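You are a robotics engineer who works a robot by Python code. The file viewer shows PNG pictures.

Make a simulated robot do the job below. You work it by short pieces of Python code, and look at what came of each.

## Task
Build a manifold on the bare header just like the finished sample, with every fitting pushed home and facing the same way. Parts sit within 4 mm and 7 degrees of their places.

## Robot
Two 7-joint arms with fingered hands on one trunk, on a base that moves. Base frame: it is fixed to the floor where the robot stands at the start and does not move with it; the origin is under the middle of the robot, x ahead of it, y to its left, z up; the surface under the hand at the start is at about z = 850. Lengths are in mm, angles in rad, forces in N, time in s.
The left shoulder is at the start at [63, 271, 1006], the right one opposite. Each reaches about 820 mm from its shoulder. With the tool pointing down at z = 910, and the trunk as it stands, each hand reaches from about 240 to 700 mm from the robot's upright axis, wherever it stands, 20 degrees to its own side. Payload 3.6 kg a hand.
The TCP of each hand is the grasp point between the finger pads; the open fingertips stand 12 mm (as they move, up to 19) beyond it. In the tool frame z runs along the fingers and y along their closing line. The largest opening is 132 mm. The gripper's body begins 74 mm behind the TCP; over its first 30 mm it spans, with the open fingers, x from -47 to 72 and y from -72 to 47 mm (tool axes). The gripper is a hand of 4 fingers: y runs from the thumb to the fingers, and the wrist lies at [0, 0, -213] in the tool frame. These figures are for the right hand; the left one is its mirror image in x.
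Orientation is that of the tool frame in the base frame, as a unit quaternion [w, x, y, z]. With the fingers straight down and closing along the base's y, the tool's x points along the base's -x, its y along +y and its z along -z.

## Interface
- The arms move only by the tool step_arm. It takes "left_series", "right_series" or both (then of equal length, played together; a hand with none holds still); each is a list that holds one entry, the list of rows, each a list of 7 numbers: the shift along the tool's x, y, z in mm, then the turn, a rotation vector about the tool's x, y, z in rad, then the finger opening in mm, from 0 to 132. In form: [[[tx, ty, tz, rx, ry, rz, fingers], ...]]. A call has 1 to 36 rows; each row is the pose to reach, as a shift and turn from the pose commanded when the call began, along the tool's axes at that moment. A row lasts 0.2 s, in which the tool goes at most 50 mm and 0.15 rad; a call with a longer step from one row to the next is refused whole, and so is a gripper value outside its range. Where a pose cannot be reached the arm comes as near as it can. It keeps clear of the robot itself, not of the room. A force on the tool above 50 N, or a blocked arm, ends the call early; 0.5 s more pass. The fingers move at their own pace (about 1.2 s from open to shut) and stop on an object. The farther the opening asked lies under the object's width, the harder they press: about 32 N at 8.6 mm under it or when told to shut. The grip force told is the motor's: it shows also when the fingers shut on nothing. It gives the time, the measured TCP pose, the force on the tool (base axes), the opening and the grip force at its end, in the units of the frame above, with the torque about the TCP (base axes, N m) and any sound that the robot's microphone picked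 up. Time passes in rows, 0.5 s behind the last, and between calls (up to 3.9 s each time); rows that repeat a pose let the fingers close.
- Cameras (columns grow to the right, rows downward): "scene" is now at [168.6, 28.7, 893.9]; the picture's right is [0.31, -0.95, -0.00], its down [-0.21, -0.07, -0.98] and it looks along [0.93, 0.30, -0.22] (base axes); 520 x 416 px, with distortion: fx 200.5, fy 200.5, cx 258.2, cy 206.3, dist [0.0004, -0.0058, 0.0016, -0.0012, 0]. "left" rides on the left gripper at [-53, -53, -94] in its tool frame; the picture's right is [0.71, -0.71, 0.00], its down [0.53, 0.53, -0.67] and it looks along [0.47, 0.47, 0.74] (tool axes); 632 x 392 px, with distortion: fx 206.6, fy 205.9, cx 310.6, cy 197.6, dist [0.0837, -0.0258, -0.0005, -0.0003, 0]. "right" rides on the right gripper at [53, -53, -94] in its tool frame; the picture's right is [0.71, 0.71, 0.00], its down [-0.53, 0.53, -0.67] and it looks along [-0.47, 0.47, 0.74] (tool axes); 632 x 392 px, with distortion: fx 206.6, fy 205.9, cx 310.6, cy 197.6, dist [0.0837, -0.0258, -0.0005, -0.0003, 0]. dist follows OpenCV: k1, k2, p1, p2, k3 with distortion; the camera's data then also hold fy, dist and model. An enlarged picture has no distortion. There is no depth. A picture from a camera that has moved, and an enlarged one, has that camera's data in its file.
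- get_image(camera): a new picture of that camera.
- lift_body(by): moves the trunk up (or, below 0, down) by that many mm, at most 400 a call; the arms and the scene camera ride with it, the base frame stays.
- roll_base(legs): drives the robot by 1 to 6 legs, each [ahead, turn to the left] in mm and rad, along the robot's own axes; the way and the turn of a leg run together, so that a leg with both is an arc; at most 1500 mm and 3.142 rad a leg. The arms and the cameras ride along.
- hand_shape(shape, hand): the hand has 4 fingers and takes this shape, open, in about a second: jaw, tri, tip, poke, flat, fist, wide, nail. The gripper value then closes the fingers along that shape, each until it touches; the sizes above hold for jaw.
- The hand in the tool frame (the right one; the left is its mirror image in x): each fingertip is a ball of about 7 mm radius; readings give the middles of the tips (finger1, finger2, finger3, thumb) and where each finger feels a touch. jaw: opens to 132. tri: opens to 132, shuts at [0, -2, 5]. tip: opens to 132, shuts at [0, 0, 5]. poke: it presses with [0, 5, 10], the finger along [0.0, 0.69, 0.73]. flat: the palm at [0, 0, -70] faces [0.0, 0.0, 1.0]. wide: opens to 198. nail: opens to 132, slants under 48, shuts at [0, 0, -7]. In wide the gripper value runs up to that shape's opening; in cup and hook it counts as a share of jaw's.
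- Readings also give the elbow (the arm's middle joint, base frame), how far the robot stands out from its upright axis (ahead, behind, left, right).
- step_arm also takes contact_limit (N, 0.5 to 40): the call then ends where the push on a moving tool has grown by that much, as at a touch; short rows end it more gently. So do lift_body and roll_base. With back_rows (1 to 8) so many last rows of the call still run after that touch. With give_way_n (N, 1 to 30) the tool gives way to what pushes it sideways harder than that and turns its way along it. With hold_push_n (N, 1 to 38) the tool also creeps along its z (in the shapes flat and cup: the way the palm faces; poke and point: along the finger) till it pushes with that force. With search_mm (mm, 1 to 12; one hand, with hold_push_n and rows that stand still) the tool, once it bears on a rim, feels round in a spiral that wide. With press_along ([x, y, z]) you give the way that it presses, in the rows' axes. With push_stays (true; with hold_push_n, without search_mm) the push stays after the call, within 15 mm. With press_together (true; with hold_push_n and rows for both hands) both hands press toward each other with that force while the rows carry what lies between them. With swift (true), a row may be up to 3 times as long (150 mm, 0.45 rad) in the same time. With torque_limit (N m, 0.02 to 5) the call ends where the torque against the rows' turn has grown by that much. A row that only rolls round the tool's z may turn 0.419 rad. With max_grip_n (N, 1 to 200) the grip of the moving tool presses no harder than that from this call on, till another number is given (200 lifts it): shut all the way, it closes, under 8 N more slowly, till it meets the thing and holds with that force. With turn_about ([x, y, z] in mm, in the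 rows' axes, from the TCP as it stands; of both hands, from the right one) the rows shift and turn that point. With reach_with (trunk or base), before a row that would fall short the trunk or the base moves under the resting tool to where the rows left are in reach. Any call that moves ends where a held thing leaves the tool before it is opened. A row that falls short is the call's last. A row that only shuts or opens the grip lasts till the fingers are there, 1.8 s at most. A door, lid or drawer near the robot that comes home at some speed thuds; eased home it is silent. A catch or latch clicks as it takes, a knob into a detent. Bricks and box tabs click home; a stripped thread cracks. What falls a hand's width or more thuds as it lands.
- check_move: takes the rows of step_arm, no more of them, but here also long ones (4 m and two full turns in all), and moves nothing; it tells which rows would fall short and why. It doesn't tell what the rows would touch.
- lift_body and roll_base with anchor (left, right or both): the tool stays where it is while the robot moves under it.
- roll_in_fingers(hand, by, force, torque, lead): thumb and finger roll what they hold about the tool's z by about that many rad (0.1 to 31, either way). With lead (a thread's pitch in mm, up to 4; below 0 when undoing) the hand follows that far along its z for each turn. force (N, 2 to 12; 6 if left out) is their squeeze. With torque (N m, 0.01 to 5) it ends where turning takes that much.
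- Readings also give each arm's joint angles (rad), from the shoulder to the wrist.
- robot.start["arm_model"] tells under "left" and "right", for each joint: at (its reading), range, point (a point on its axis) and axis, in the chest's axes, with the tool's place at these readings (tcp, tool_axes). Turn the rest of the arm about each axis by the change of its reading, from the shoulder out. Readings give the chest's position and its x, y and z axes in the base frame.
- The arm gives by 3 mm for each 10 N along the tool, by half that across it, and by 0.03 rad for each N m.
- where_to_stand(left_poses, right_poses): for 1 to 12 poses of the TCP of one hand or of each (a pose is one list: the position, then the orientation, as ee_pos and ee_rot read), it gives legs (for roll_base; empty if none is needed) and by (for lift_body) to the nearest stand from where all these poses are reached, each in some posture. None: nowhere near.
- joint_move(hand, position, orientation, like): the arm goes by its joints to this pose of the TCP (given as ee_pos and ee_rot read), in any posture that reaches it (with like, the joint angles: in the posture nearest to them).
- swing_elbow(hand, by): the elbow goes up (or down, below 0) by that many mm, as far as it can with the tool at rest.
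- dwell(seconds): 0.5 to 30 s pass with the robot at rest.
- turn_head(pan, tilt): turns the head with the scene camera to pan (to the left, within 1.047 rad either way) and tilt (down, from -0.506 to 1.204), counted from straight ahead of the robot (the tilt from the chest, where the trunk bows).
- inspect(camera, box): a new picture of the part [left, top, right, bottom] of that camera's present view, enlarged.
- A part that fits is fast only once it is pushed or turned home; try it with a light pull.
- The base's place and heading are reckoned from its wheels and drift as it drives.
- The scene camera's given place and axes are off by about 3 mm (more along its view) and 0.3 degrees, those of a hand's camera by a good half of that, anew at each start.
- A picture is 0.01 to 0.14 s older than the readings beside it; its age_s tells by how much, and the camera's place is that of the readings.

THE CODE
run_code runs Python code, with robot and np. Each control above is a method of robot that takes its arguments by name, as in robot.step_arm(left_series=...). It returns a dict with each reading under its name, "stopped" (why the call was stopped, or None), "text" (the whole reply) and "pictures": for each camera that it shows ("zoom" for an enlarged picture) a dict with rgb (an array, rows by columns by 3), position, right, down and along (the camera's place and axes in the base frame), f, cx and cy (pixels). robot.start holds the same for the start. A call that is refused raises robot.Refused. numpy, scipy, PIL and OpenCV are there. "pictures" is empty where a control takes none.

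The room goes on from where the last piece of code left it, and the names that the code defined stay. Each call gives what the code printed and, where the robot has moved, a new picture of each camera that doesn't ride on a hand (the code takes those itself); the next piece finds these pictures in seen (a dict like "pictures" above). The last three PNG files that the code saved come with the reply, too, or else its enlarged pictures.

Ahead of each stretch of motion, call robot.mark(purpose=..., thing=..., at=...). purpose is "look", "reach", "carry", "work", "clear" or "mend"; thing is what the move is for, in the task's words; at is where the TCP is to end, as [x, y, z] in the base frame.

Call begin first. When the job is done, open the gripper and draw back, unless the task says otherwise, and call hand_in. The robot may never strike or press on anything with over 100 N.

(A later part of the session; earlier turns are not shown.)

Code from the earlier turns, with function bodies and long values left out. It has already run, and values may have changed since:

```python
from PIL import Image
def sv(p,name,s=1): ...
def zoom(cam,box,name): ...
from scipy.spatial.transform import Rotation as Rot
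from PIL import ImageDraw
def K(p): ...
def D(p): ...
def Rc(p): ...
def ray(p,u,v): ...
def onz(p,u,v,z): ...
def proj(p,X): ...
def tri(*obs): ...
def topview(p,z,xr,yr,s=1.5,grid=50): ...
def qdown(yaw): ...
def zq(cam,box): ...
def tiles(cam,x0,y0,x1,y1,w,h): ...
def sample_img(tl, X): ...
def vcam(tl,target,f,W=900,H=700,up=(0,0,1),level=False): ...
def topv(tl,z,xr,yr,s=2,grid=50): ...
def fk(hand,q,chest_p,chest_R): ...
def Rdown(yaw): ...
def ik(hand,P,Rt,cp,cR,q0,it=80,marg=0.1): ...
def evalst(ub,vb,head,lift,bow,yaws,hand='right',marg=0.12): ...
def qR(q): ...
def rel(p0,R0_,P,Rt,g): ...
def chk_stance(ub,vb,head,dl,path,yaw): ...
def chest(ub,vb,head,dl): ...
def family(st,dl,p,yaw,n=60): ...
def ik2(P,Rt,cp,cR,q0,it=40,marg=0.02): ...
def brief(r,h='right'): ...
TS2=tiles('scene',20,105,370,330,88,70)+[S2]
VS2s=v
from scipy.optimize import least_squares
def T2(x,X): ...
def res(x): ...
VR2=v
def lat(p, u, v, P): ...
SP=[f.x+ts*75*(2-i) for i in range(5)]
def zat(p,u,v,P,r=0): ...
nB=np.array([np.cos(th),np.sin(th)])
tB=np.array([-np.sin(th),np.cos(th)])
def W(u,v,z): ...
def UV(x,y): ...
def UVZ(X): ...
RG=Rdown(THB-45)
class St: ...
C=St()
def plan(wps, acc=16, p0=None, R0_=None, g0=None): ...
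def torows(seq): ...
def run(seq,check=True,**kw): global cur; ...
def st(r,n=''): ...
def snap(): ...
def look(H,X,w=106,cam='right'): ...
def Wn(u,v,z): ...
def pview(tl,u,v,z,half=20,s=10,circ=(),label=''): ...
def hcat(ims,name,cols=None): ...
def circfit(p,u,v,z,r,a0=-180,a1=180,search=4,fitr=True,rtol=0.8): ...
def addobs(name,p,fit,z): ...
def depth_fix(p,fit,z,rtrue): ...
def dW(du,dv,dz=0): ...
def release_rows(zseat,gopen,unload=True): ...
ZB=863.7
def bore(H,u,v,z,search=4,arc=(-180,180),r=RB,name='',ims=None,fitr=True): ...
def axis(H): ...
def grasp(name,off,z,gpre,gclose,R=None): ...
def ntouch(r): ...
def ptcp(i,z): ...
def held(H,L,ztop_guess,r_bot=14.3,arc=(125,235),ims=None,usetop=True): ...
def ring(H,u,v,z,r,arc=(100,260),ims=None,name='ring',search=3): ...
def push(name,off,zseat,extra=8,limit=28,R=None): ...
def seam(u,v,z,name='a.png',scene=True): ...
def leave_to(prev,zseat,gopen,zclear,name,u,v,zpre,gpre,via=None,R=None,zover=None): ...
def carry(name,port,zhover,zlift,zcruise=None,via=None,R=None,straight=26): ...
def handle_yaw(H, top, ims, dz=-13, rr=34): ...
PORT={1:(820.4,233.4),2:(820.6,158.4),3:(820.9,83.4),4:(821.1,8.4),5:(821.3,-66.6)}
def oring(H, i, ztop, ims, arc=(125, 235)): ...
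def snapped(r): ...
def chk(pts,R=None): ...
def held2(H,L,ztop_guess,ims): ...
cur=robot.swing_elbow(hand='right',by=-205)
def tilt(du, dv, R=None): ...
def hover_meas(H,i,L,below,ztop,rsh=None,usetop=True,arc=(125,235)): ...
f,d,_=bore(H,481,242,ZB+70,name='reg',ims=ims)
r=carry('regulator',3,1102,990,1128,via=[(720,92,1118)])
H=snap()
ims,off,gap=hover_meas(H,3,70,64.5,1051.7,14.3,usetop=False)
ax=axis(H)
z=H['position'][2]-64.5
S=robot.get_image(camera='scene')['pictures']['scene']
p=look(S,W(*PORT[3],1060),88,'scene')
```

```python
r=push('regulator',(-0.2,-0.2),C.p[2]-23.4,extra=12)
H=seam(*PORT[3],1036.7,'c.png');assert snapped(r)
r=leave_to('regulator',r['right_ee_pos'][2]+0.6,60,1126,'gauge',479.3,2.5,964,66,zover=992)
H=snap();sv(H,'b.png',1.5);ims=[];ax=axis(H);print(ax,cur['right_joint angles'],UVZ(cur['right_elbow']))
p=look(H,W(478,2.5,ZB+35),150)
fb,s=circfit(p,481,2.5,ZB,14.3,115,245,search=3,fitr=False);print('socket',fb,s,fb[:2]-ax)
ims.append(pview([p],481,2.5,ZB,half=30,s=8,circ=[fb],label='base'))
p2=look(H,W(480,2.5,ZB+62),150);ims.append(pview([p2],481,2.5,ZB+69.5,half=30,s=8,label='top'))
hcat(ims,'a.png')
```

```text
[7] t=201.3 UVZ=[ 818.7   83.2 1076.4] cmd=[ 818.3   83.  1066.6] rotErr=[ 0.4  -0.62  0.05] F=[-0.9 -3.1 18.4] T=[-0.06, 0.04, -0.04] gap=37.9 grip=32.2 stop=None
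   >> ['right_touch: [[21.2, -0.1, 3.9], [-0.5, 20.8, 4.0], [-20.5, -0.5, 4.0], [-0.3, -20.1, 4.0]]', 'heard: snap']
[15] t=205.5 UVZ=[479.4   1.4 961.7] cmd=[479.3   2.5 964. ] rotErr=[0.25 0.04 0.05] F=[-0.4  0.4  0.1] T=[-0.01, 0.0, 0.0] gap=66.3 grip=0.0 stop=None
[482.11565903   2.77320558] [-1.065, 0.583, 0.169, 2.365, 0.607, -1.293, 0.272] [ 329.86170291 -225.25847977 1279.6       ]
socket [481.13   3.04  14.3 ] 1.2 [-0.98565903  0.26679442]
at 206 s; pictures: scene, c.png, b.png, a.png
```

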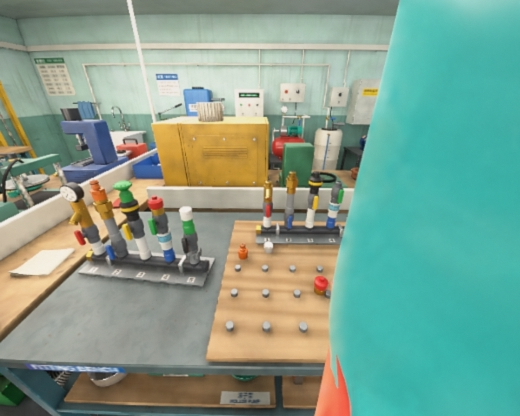

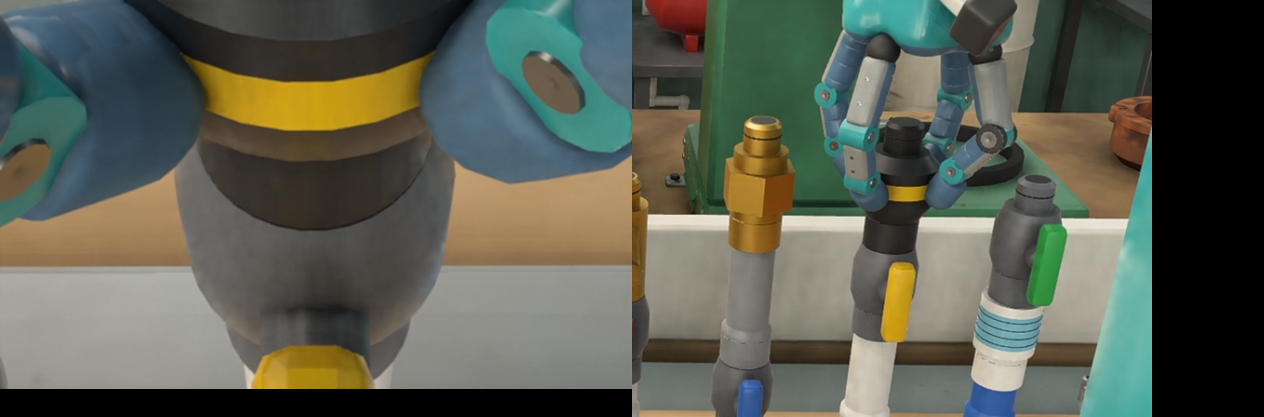

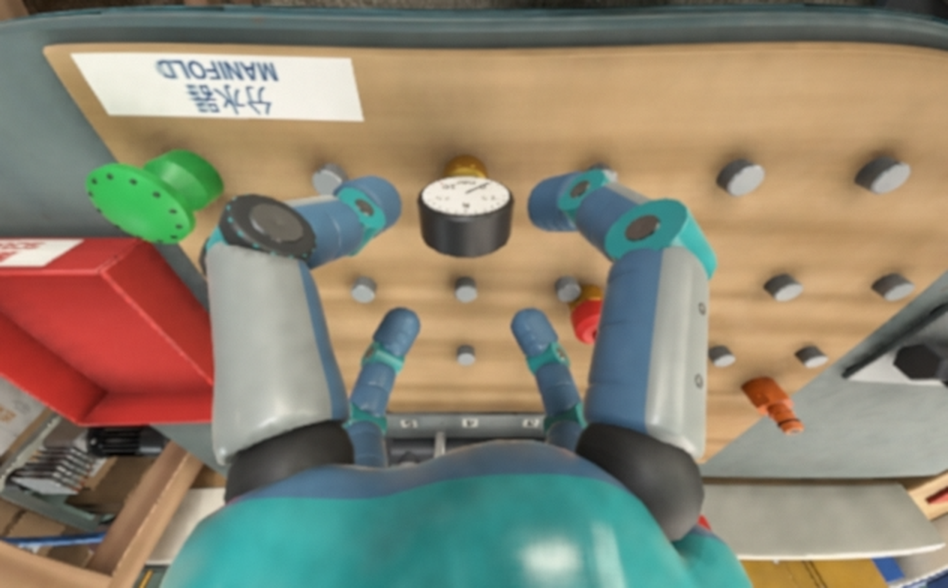

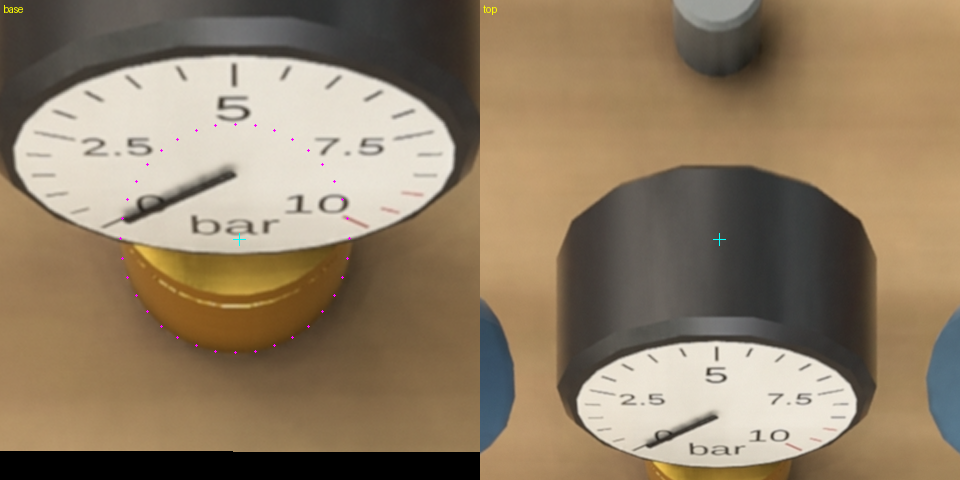

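```python
def faceview(tl,P,yaw,off,z,half=30,s=8):
    a=np.radians(1.95+yaw);n=np.array([np.cos(a),np.sin(a),0]);t=np.array([-np.sin(a),np.cos(a),0]);g=(np.arange(2*half*s)-half*s+0.5)/s
    A,B=np.meshgrid(-g,-g);X=np.r_[P,z]-off*n+A[...,None]*t+B[...,None]*[0,0,1.]
    im=Image.fromarray(sample_img(tl,X));d=ImageDraw.Draw(im);c=half*s
    d.ellipse([c-21*s,c-21*s,c+21*s,c+21*s],outline='magenta');d.text((3,3),'yaw %d'%yaw,fill='yellow');return im
hcat([faceview(TS2,SP[0],y,11,1092.5) for y in (-6,0,6)],'a.png')
X,e=tri((VS2s,377,309),(VR2,277,342));print('Y cap',X,e)
Xa,e=tri((VS2s,426,256),(VR2,319,281));print('Y axis pt',Xa,e)
Xh,e=tri((VS2s,379,353),(VR2,284,381));print('red handle top',Xh,e,np.degrees(np.arctan2(*(SP[0]-Xh[:2])[::-1])),np.degrees(np.arctan2(*(SP[0]-X[:2])[::-1])),SP[0])
```

```text
Y cap [ 534.1  837.5 1017.2] [0.5, 0.5]
Y axis pt [ 560.6  828.2 1045.6] [0.8, 0.8]
red handle top [536.1 838.6 991. ] [0.4, 0.4] -4.749533636831957 -2.4793270757977126 [565.92457403 836.12201344]
at 206 s; pictures: a.png
```

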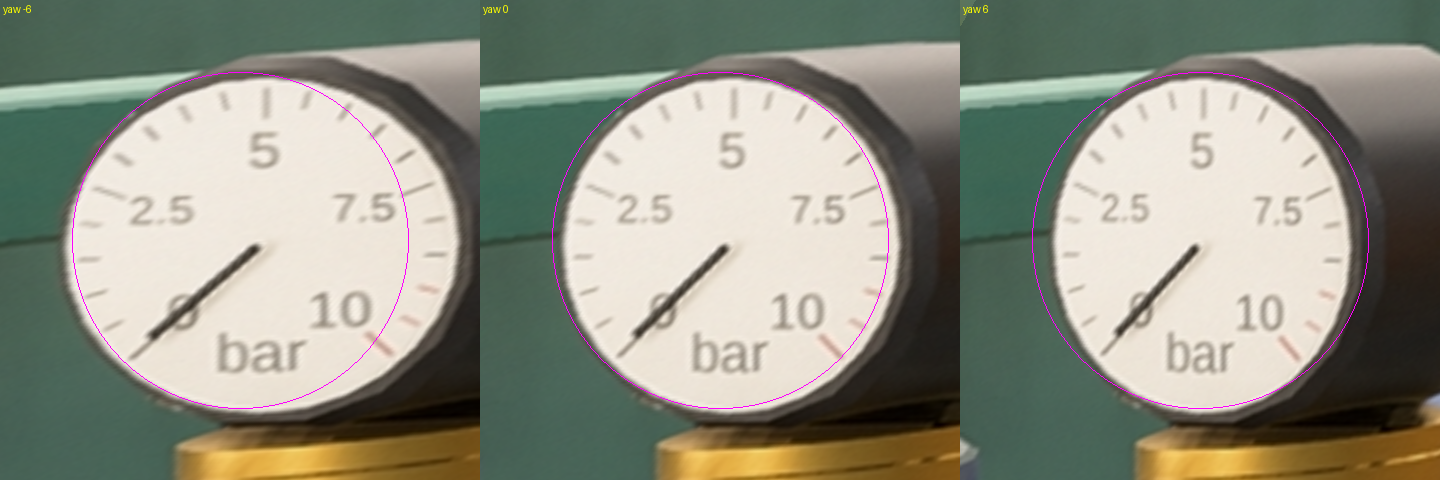

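```python
C.g=64.
P=C.p+dW(-0.8,0.3);P[2]=882
robot.mark(purpose='reach',thing='gauge',at=P.round().tolist())
mid=P.copy();mid[2]=897
seq=plan([(P+[0,0,55],None,64,30,5),(mid,None,62,30),(P,None,54,30)]);seq+=[(P,C.R,13)]
r=run(seq);print(r['right_fingertips']);assert ntouch(r)==4
r=carry('gauge',1,1099,975,1125,via=[(715,215,1116)]);print(r['right_joint angles'])
H=snap();sv(H,'b.png',1.5)
ims,off,gap=hover_meas(H,1,70,39,1074.7,14.3,usetop=False)
ax=axis(H);z=H['position'][2]-39;p=look(H,W(*ax,z-10),200);ims.append(pview([p],*ax,z,half=30,s=6,label='top'))
hcat(ims,'a.png',2)
S=robot.get_image(camera='scene')['pictures']['scene'];p=look(S,W(*PORT[1],1090),88,'scene');sv(vcam([p],W(*PORT[1],1095),4500,700,900,level=True),'c.png')
```

```text
[6] t=208.2 UVZ=[478.6   1.6 880.7] cmd=[478.5   2.8 882. ] rotErr=[0.25 0.04 0.05] F=[-0.2  0.2 -0.8] T=[0.0, -0.01, 0.01] gap=27.8 grip=31.6 stop=None
   >> ['right_touch: [[13.3, 1.5, 2.9], [-1.5, 16.3, 3.8], [-15.6, 0.9, 4.6], [-1.4, -13.8, 2.6]]']
[[17.3, 0.2, 2.7], [0.1, 19.0, 3.6], [-17.7, 0.1, 4.2], [0.2, -16.2, 3.5]]
[16] t=212.6 UVZ=[ 818.7  231.1 1100. ] cmd=[ 818.   233.2 1099. ] rotErr=[0.25 0.04 0.05] F=[-0.8  0.3 -1.3] T=[-0.03, 0.0, -0.02] gap=27.8 grip=31.7 stop=None
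   >> ['right_touch: [[13.9, 0.2, 2.9], [-1.5, 16.0, 4.2], [-16.0, 0.8, 3.0], [-1.5, -13.1, 2.6]]']
   tips [[15.8, -0.6, 3.1], [0.1, 19.0, 3.6], [-19.6, -0.5, 4.0], [0.2, -16.2, 3.5]]
[0.279, 1.171, -0.082, 1.365, 1.162, -1.679, 0.19]
held bottom z 1083.8 [817.   233.69  14.3 ] 1.21 rel axis [-3.09  1.01]
o-ring [ -1.45 820.25 234.  ]
ring 1059.7 [820.02 233.98  14.3 ] 1.48
offset by shoulder [3.02 0.29]
offset [3.25 0.31] gap 9.1
at 213 s; pictures: scene, b.png, a.png, c.png
```

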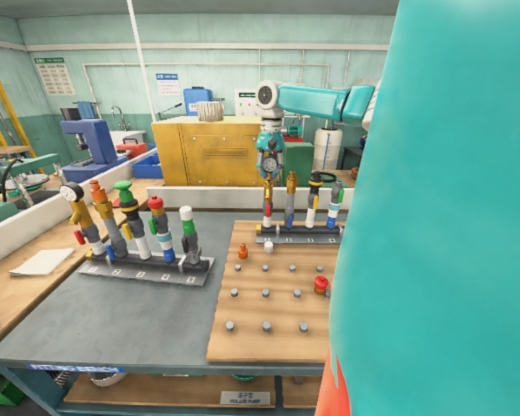

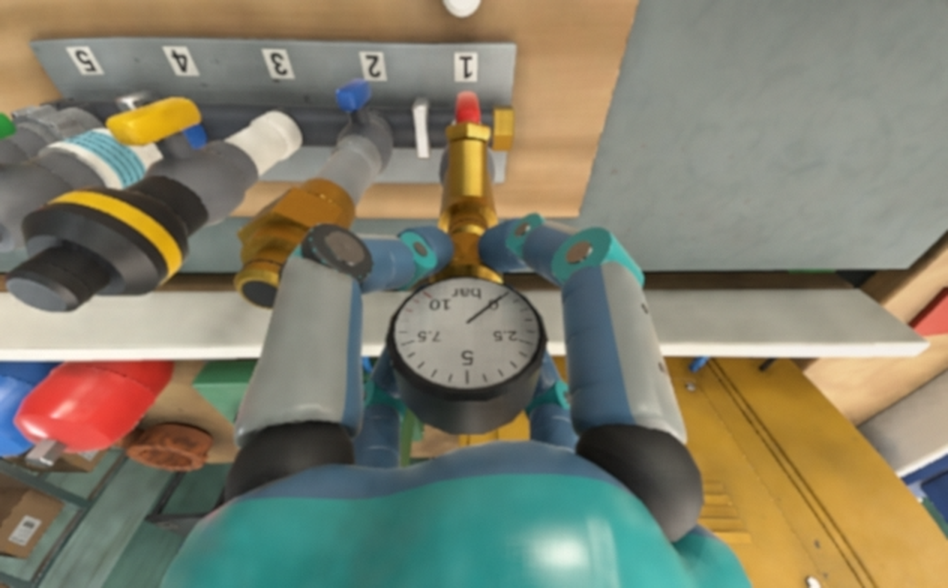

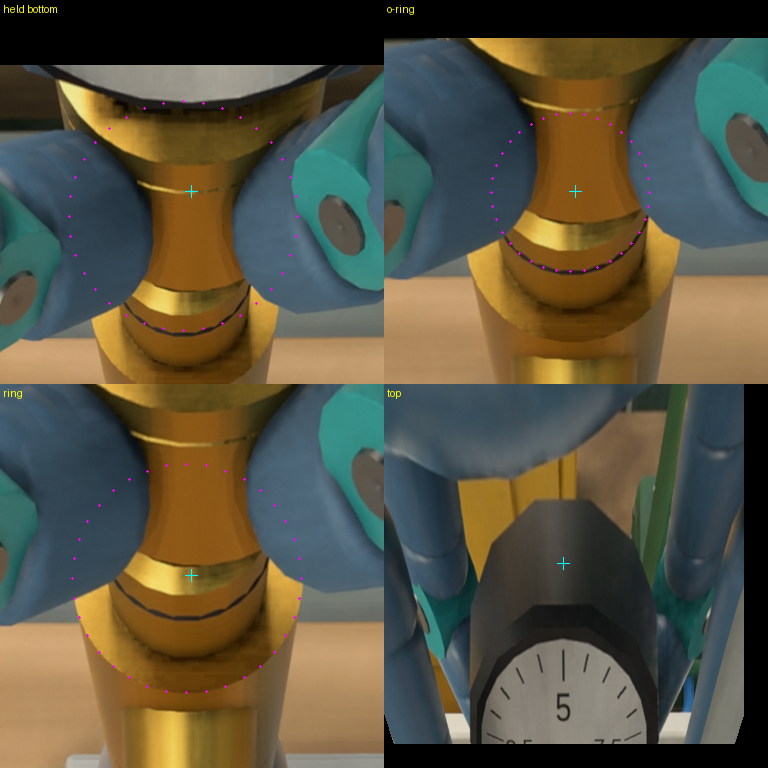

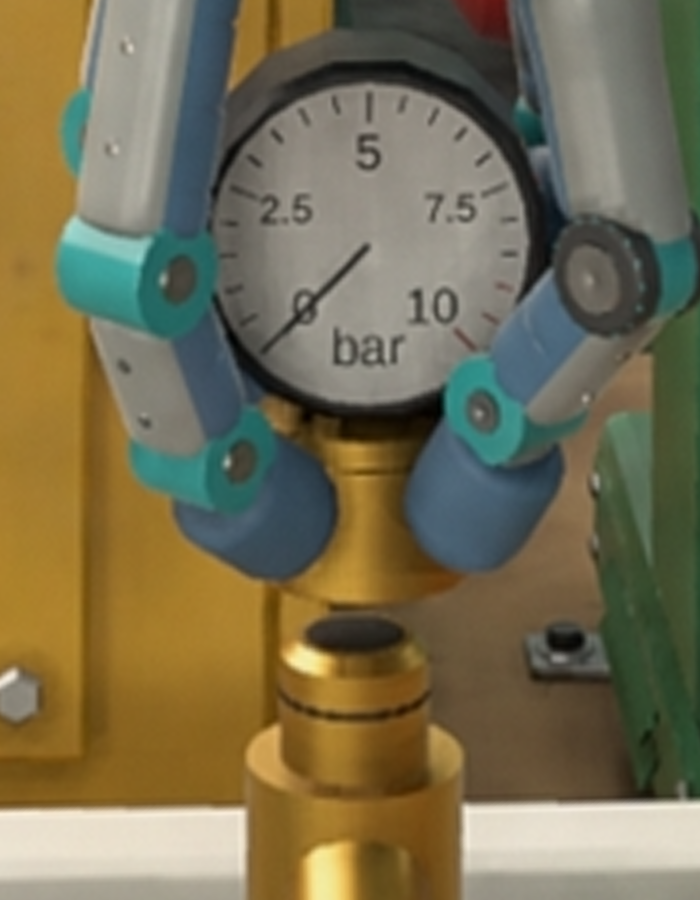

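```python
r=push('gauge',(-1.9,1.7),C.p[2]-24.7,extra=12)
H=snap();sv(H,'b.png',1.5)
S=robot.get_image(camera='scene')['pictures']['scene'];p=look(S,W(*PORT[1],1080),88,'scene');sv(vcam([p],W(*PORT[1],1080),4500,700,900,level=True),'c.png')
```

```text
[7] t=214.7 UVZ=[ 816.5  234.7 1073.9] cmd=[ 816.1  234.9 1062.3] rotErr=[ 0.65 -0.58  0.05] F=[ 0.  -1.8 20. ] T=[-0.01, -0.06, 0.0] gap=28.4 grip=32.3 stop=None
   >> ['right_touch: [[13.1, 1.6, 2.3], [-1.0, 15.3, 3.1], [-15.3, 0.3, 2.9], [-1.0, -13.2, 3.1]]', 'heard: snap']
at 215 s; pictures: scene, b.png, c.png
```

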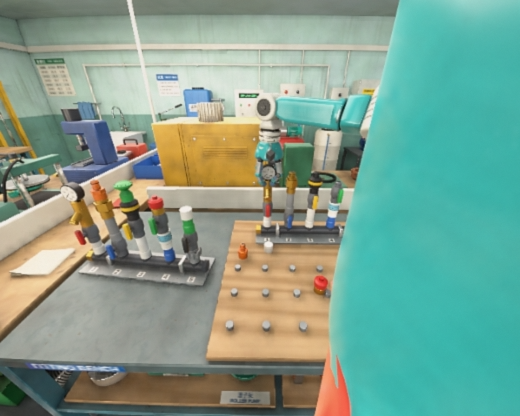

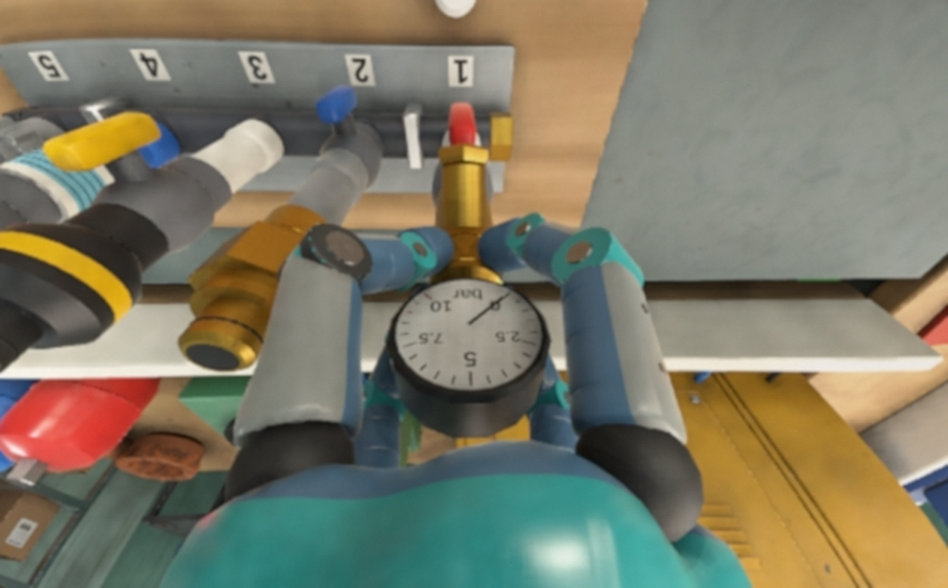

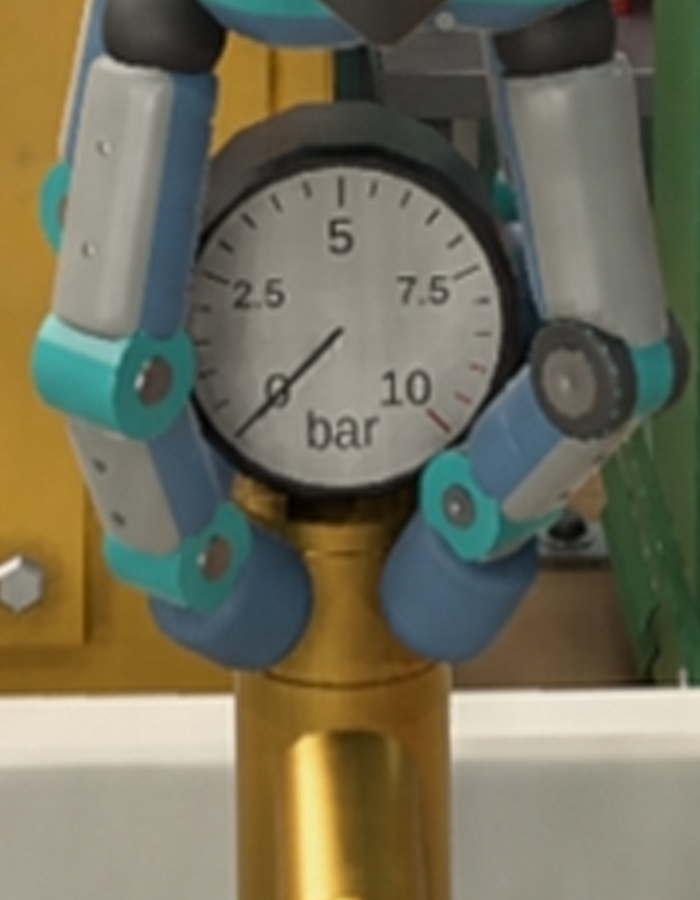

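```python
RT=tilt(-np.radians(18),0,RG)
P,rows=release_rows(1074.4,66)
robot.mark(purpose='clear',thing='gauge',at=[round(P[0]),round(P[1]),1155])
seq=rows+plan([(P+[0,0,92],None,66,32,(18,40)),(W(690,232,1130),tilt(-0.12,0,RG),58,46,60),(W(690,231,1020),RT,52,46,40),(W(719,231,937),None,50,32)],p0=P,g0=66)
r=run(seq)
H=snap();sv(H,'b.png',1.5)
ims=[];p=look(H,W(739,231,ZB+14))
fb,s=circfit(p,738,231,ZB,14.3,110,250,search=5,rtol=1.5);print('base',fb,s)
ims.append(pview([p],739,231,ZB,half=26,s=8,circ=[fb],label='base'));ims.append(pview([p],739,231,ZB+28,half=26,s=8,circ=[(fb[0],fb[1],fb[2])],label='top'))
hcat(ims,'a.png');print(r['right_joint angles'],UVZ(r['right_elbow']))
v=vcam(TS2,[*SP[4],1045],4500,500,500,level=True);sv(v,'c.png')
```

```text
[15] t=219.1 UVZ=[719.5 232.1 937. ] cmd=[719. 231. 937.] rotErr=[0.22 0.03 0.12] F=[ 0.   1.  -0.3] T=[0.02, 0.0, -0.01] gap=49.2 grip=0.1 stop=None
base [735.68 230.8   14.36] 2.24
[-0.026, 0.97, -0.333, 1.728, 0.59, -1.312, 0.656] [ 574.31426176  -36.29034364 1217.5       ]
at 219 s; pictures: scene, b.png, a.png, c.png
```

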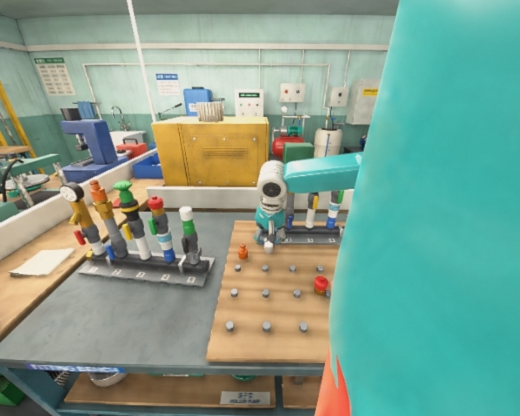

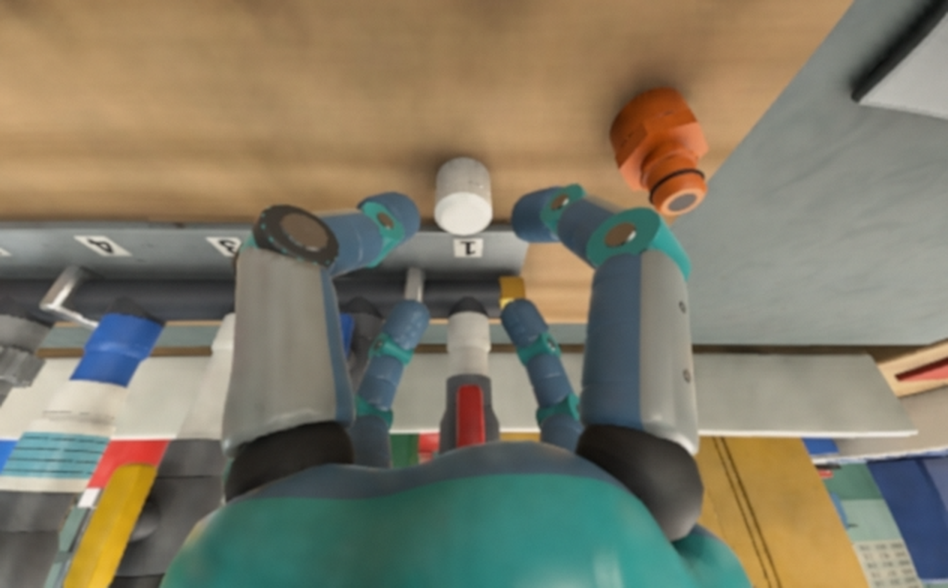

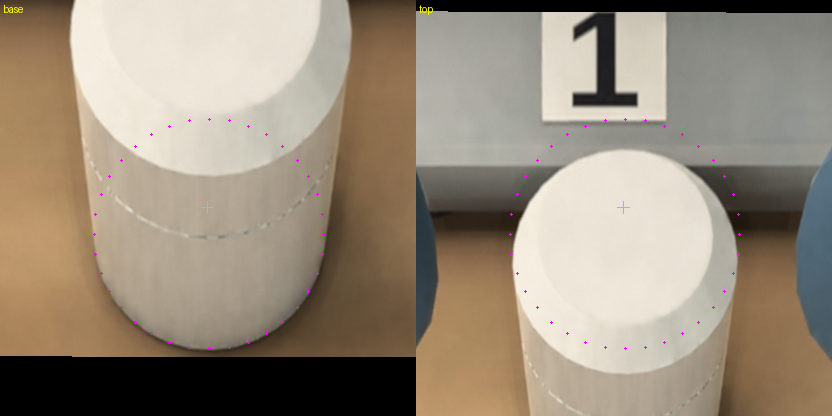

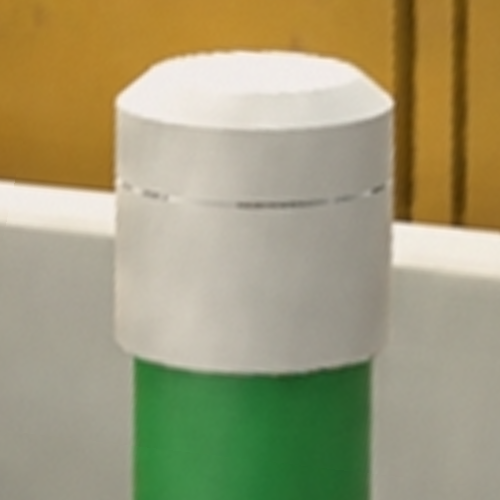

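```python
vec=RT@RG.T@np.r_[76*nB+0.4*tB,-95.4];tipc=np.array(H['position'])+vec
dlt=W(735.7,230.8,ZB+16.3)-tipc;print(UVZ(tipc),dlt@np.r_[nB,0],dlt@np.r_[tB,0],dlt[2])
P=C.p+dlt;robot.mark(purpose='reach',thing='white cap',at=P.round().tolist())
seq=plan([(P+dW(-2,0,26),None,46,20,12),(P,None,42,20)])
r=run(seq,contact_limit=8);assert not r['stopped']
r=run([(P,C.R,12)],check=False);print(r['right_fingertips'])
H=snap();sv(H,'b.png',1.5);ims=[];p=look(H,W(736,231,ZB+14))
fb,s=circfit(p,735.7,230.8,ZB+28,11,search=3,rtol=1);print('top',fb,s)
ims.append(pview([p],735.7,230.8,ZB,half=26,s=8,circ=[(735.7,230.8,14.3)],label='base'));ims.append(pview([p],735.7,230.8,ZB+28,half=26,s=8,circ=[fb],label='top'))
hcat(ims,'a.png')
```

```text
[721.39687123 232.1831498  935.95449992] 14.30312876754322 -1.3831498025280107 -55.95449991793839
[5] t=221.8 UVZ=[733.6 228.7 881.2] cmd=[733.3 229.6 881. ] rotErr=[ 0.17  0.17 -0.03] F=[ 0.1 -0.2  0.8] T=[-0.04, 0.04, 0.02] gap=41.9 grip=0.1 stop=None
   >> ['right_touch: [-, -, -, [4.1, -29.6, 13.2]]']
[1] t=223.1 UVZ=[733.  229.6 882.8] cmd=[733.3 229.6 881. ] rotErr=[ 0.17  0.17 -0.03] F=[ 0.1 -0.3 -0.2] T=[-0.02, 0.01, 0.03] gap=24.2 grip=22.8 stop=None
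   >> ['right_mean force: [0.01, -0.22, 0.36]', 'right_touch: [[14.6, 0.2, 5.3], [-0.3, 15.2, 5.3], [-14.4, -0.4, 3.2], [-0.1, -13.5, 4.8]]']
[[19.1, 0.2, 5.2], [-0.1, 17.6, 5.9], [-16.3, -0.6, 3.8], [0.3, -17.0, 5.4]]
top [738.95 229.44  11.01] 0.94
at 223 s; pictures: scene, b.png, a.png
```

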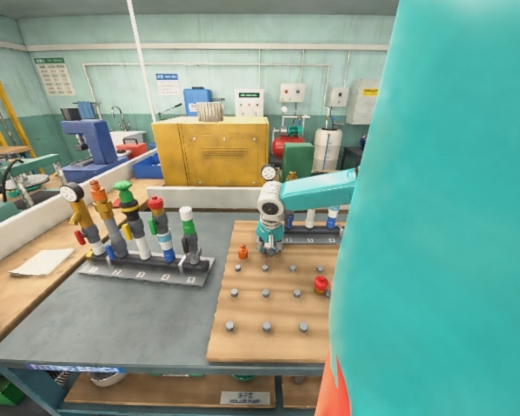

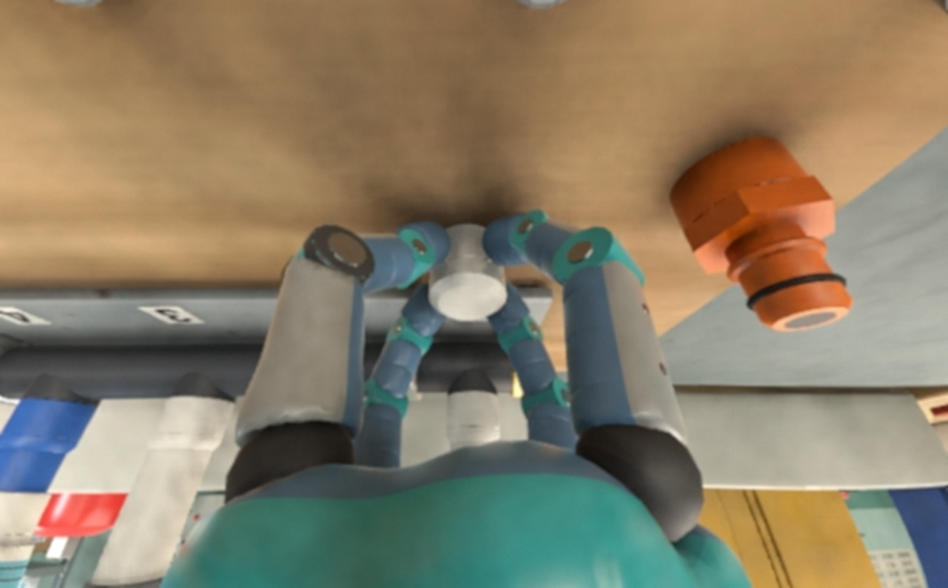

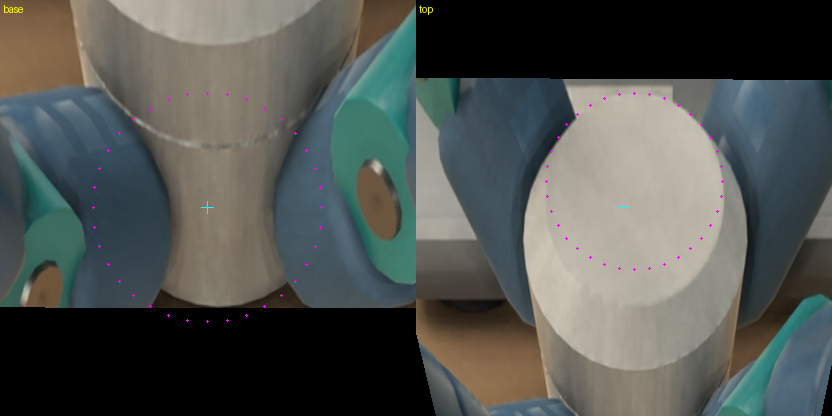

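```python
robot.mark(purpose='carry',thing='white cap to port 5',at=ptcp(5,1100).round().tolist())
seq=plan([(C.p+dW(-26,0,80),None,None,32,(50,50)),(W(712,20,1095),None,None,46,70),(ptcp(5,1124),None,None,46,(40,19)),(ptcp(5,1100),None,None,18)])
r=run(seq);print(r['right_fingertips'],r['right_joint angles'])
H=snap();sv(H,'b.png',1.5)
tipc=np.array(H['position'])+vec;print(UVZ(tipc))
pc=look(H,tipc+[0,0,-2],106);sv(pc,'a.png',2)
```

```text
[14] t=226.4 UVZ=[ 819.5  -68.5 1100. ] cmd=[ 818.9  -66.8 1100. ] rotErr=[0.15 0.17 0.11] F=[0.5 0.  0.4] T=[0.01, 0.04, 0.01] gap=24.7 grip=22.8 stop=None
   >> ['right_touch: [[15.2, 0.0, 4.9], [0.4, 15.0, 3.9], [-13.3, 0.0, 2.8], [0.2, -14.2, 4.8]]']
[[18.3, -0.4, 4.9], [-0.1, 17.6, 5.9], [-17.4, -0.4, 3.5], [0.3, -17.0, 5.4]] [-0.815, 1.037, 0.764, 1.665, 1.11, -1.288, -0.201]
[ 821.57436128  -66.62454837 1097.85449992]
at 226 s; pictures: scene, b.png, a.png
```

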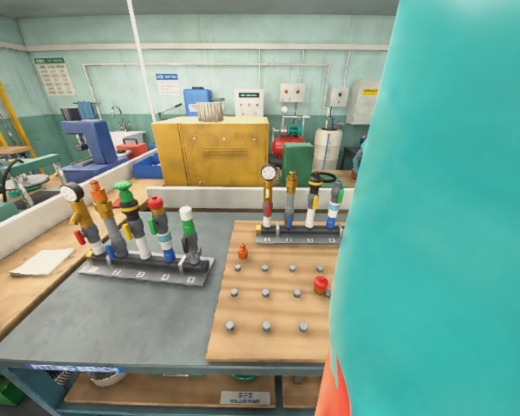

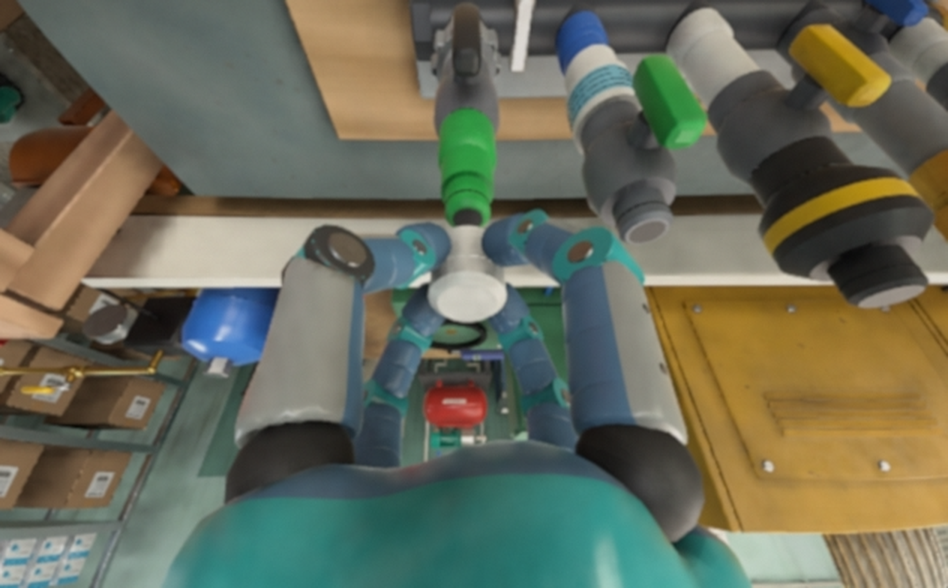

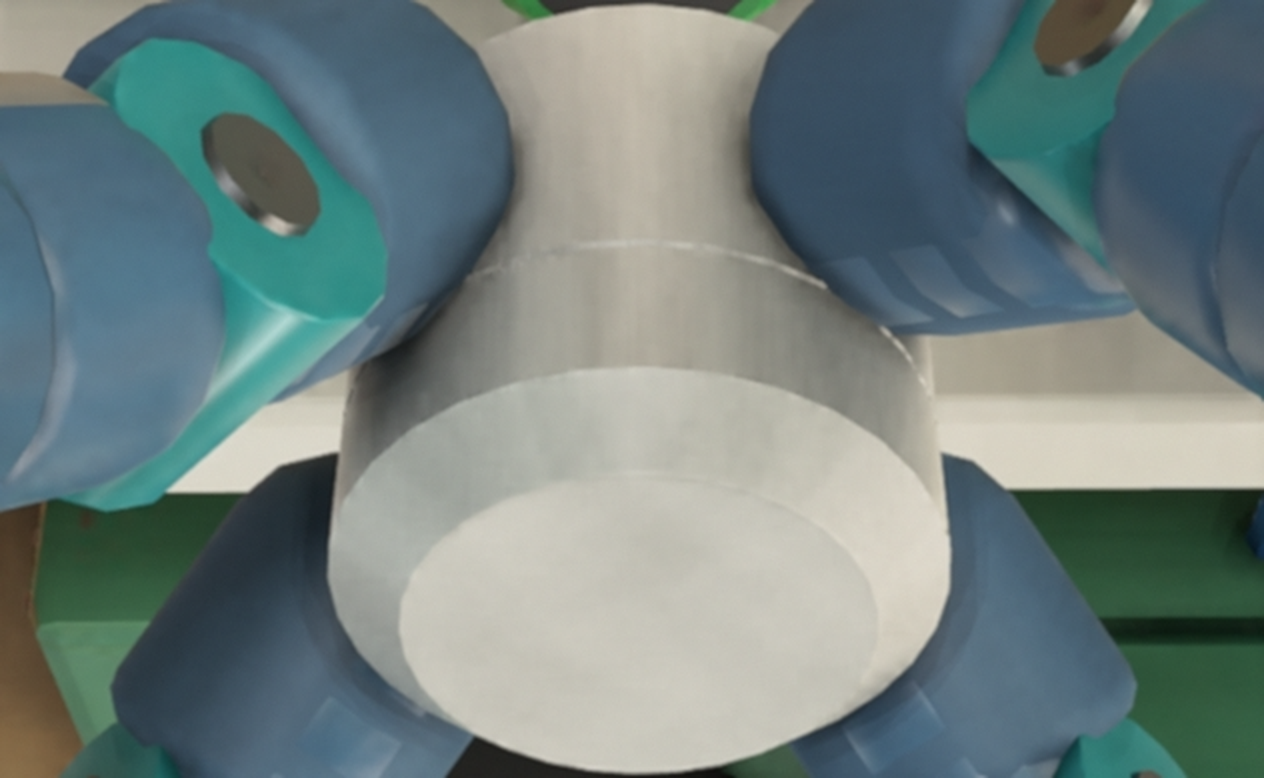

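```python
def cappose(p,pts,x0):
    a=np.linspace(0,2*np.pi,720)
    def model(x,r,h):
        R=Rot.from_rotvec(np.r_[x[3]*tB-x[4]*nB,0]).as_matrix()
        return proj(p,W(*x[:3])+np.stack([r*np.cos(a),r*np.sin(a),np.full(a.shape,h)],1)@R.T)
    def res(x):
        o=[]
        for (r,h),P in pts.items():
            m=model(x,r,h);t=np.gradient(m,axis=0);t/=np.linalg.norm(t,axis=1)[:,None]
            for q in P:
                q=(np.array(q)+0.5)/2-0.5;i=np.argmin(np.linalg.norm(m-q,axis=1));e=q-m[i];o.append(e[0]*t[i,1]-e[1]*t[i,0])
        return np.array(o)
    f=least_squares(res,x0,x_scale=[1,1,1,.03,.03],diff_step=None);return f
pts={(14.25,0):[(640,4),(560,12),(720,11),(490,38),(775,33)],
(14.25,17):[(640,243),(540,251),(740,252),(470,277),(820,283),(900,345)],
(14.25,24.5):[(640,366),(520,382),(760,383),(420,425),(860,430),(329,570),(950,555),(360,490),(922,490)],
(10.9,27.7):[(640,475),(520,494),(760,497),(400,620),(879,620),(640,773),(520,756),(760,752),(430,690),(850,690)]}
f=cappose(pc,pts,[823,-66.6,1082,-0.12,0]);print(f.x,np.degrees(f.x[3:]),np.abs(f.fun).max().round(1),f.fun.std().round(2));capx=f.x
ims=[];t=oring(H,5,1065.7,ims);fb,_,_=bore(H,*PORT[5],1065.7,arc=(90,270),name='Gn bore',ims=ims,fitr=False);t2=ring(H,*PORT[5],1050.7,12.4,ims=ims,arc=(110,250));f4,_,_=bore(H,*PORT[4],1074.7,name='stack4',ims=ims)
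hcat(ims,'a.png')
```

```text
[ 823.94045976  -66.06311906 1083.67390148   -0.16909074   -0.00810506] [-9.6881858 -0.464386 ] 2.9 1.2
o-ring [ -1.55 821.75 -66.  ]
Gn bore at z 1065.7 [822.86 -65.99   6.75] score 1.9 by size [ 822.86  -65.99 1065.7 ]
ring 1050.7 [821.74 -66.    12.4 ] 1.38
stack4 at z 1074.7 [822.5    9.68   6.8 ] score 1.69 by size [ 821.74    9.12 1075.36]
at 226 s; pictures: a.png
```

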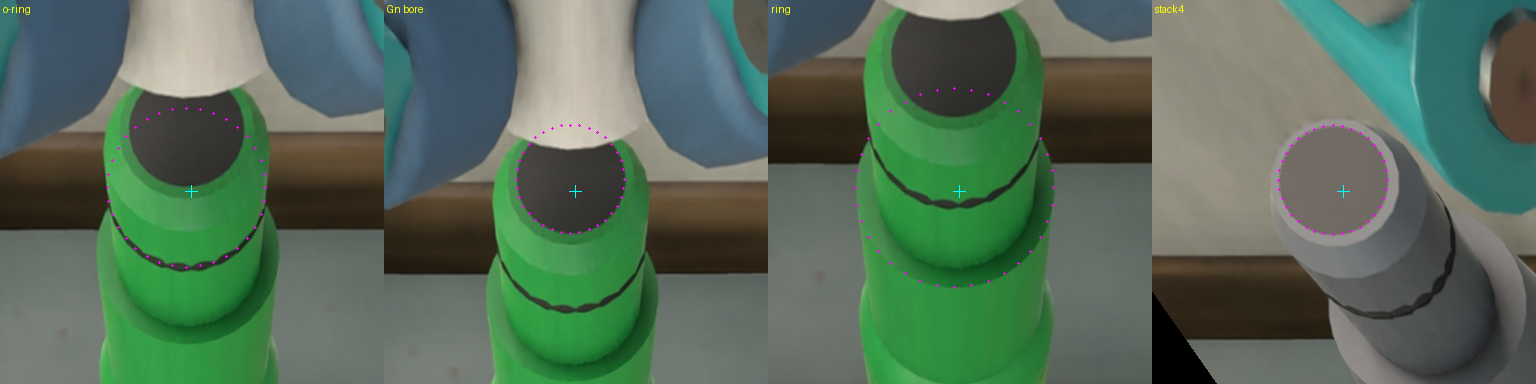

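```python
RC=tilt(0.169,0.008)
robot.mark(purpose='carry',thing='white cap to port 5',at=ptcp(5,1089).round().tolist())
r=run(plan([(C.p+dW(1.25,0.1,-10.5),RC,None,10)]))
H0=H;H=snap()
# the cap is fixed in the hand: carry its fitted pose over to the new camera pose
Rm=Rc(H).T@Rc(H0);cb=np.array(H['position'])+Rm@(W(*capx[:3])-np.array(H0['position']));axv=Rm@Rot.from_rotvec(np.r_[capx[3]*tB-capx[4]*nB,0]).as_matrix()[:,2]
cbu=UVZ(cb);print(cbu,np.degrees([axv[:2]@nB,axv[:2]@tB]))
ims=[];p=look(H,cb+dW(-8,0,0));ims.append(pview([p],*cbu,half=24,s=8,circ=[(cbu[0],cbu[1],14.25)],label='bottom'))
t=oring(H,5,1065.7,ims);t2=ring(H,*PORT[5],1050.7,12.4,ims=ims,arc=(110,250));print('offset',t-cbu[:2],'gap',cbu[2]-1065.7);hcat(ims,'a.png')
```

```text
[2] t=227.3 UVZ=[ 820.3  -66.2 1090. ] cmd=[ 820.2  -66.7 1089.5] rotErr=[0.28 0.1  0.03] F=[0.4 0.1 0.4] T=[-0.04, -0.03, 0.01] gap=24.7 grip=22.7 stop=None
   >> ['right_touch: [[15.5, -0.1, 4.8], [-0.2, 15.0, 3.6], [-14.1, -0.2, 3.0], [-0.1, -13.3, 5.2]]']
[ 822.28547565  -65.52312537 1071.90846999] [ 0.0728135  -0.22399318]
o-ring [ -1.58 820.25 -66.15]
ring 1050.7 [820.35 -66.17  12.4 ] 1.62
offset [-2.03547565 -0.62687463] gap 6.208469991444645
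at 227 s; pictures: scene, a.png
```

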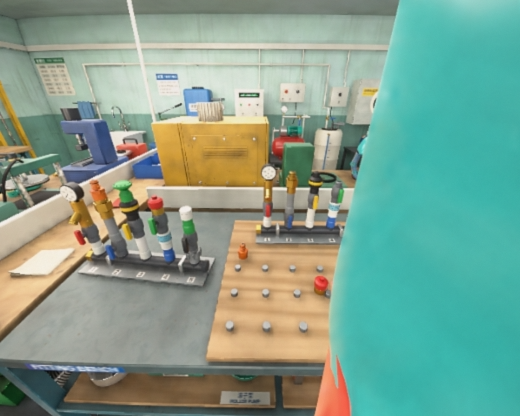

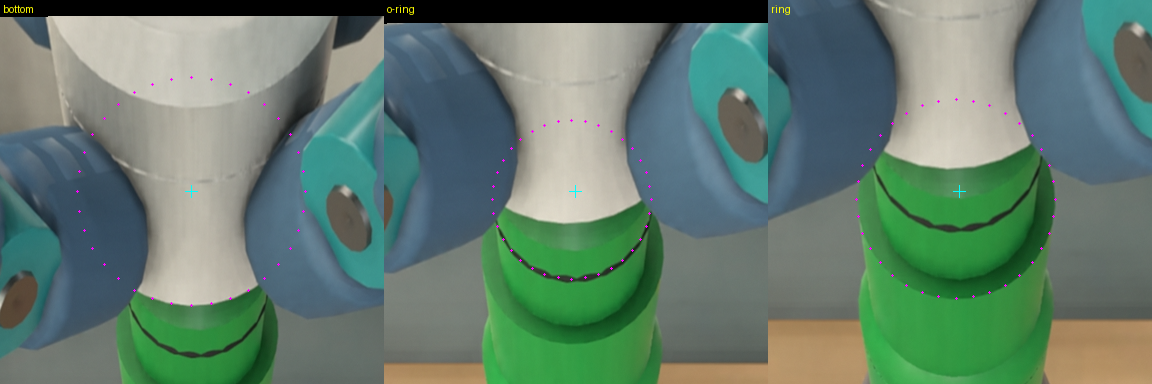

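```python
r=push('white cap',(-1.4,-0.6),C.p[2]-22.2,extra=12)
H=seam(*PORT[5],1050.7,'c.png',scene=False);print(r['right_fingertips'])
```

```text
[7] t=229.2 UVZ=[ 819.5  -66.6 1065.9] cmd=[ 818.8  -67.3 1055.3] rotErr=[ 0.23 -0.37  0.14] F=[-1.  -2.1 21.2] T=[-0.07, 0.08, -0.01] gap=25.8 grip=31.8 stop=None
   >> ['right_touch: [[15.0, 0.3, 4.1], [0.0, 14.9, 4.2], [-13.5, -0.2, 2.9], [-1.2, -12.5, 4.9]]', 'heard: snap']
[[18.0, -0.1, 4.1], [0.1, 17.7, 3.9], [-17.4, -0.4, 3.5], [-0.6, -15.8, 3.9]]
at 229 s; pictures: scene, c.png
```

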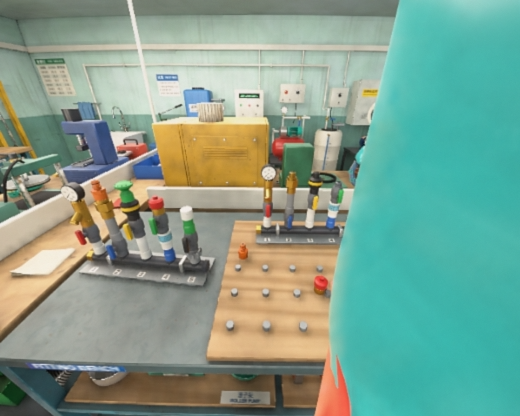

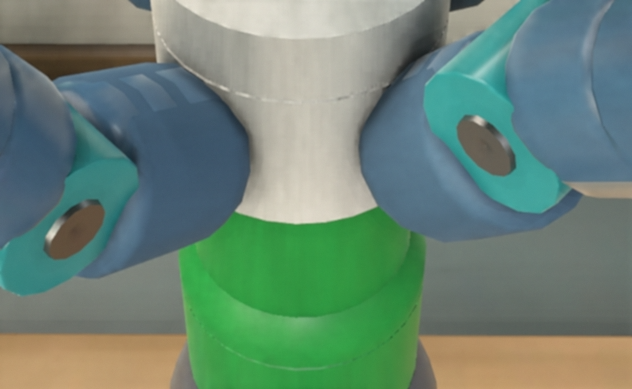

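```python
r=leave_to('white cap',1066.4,48,1104,'red air vent',578,101.5,940,58,R=RG,zover=985)
H=snap();sv(H,'b.png',1.5);ims=[];ax=axis(H);print(ax,cur['right_joint angles'])
p=look(H,W(578,101.5,ZB+25))
fb,s=circfit(p,580,101.5,ZB,14.3,130,230,search=4,fitr=False);print('socket',fb,s,fb[:2]-ax)
ft,s=circfit(p,fb[0],fb[1],ZB+48,5.5,search=3,rtol=1.5);print('button',ft,s,ft[:2]-ax)
ims.append(pview([p],580,101.5,ZB,half=26,s=8,circ=[fb],label='base'));ims.append(pview([p],580,101.5,ZB+48,half=26,s=8,circ=[ft],label='button'));ims.append(pview([p],580,101.5,ZB+36,half=26,s=8,circ=[(fb[0],fb[1],16.5)],label='body'))
hcat(ims,'a.png')
```

```text
[15] t=233.3 UVZ=[579.1 101.2 939.9] cmd=[578.  101.5 940. ] rotErr=[-0.22  0.07  0.05] F=[ 0.2  0.3 -0.4] T=[-0.01, 0.0, -0.02] gap=57.2 grip=0.0 stop=None
[579.9324334  101.39231454] [-0.588, 0.812, 0.044, 2.105, 0.744, -1.419, 0.45]
socket [579.77 101.27  14.3 ] 1.37 [-0.1624334  -0.12231454]
button [579.64 101.16   5.95] 1.33 [-0.2924334  -0.23231454]
at 233 s; pictures: scene, b.png, a.png
```

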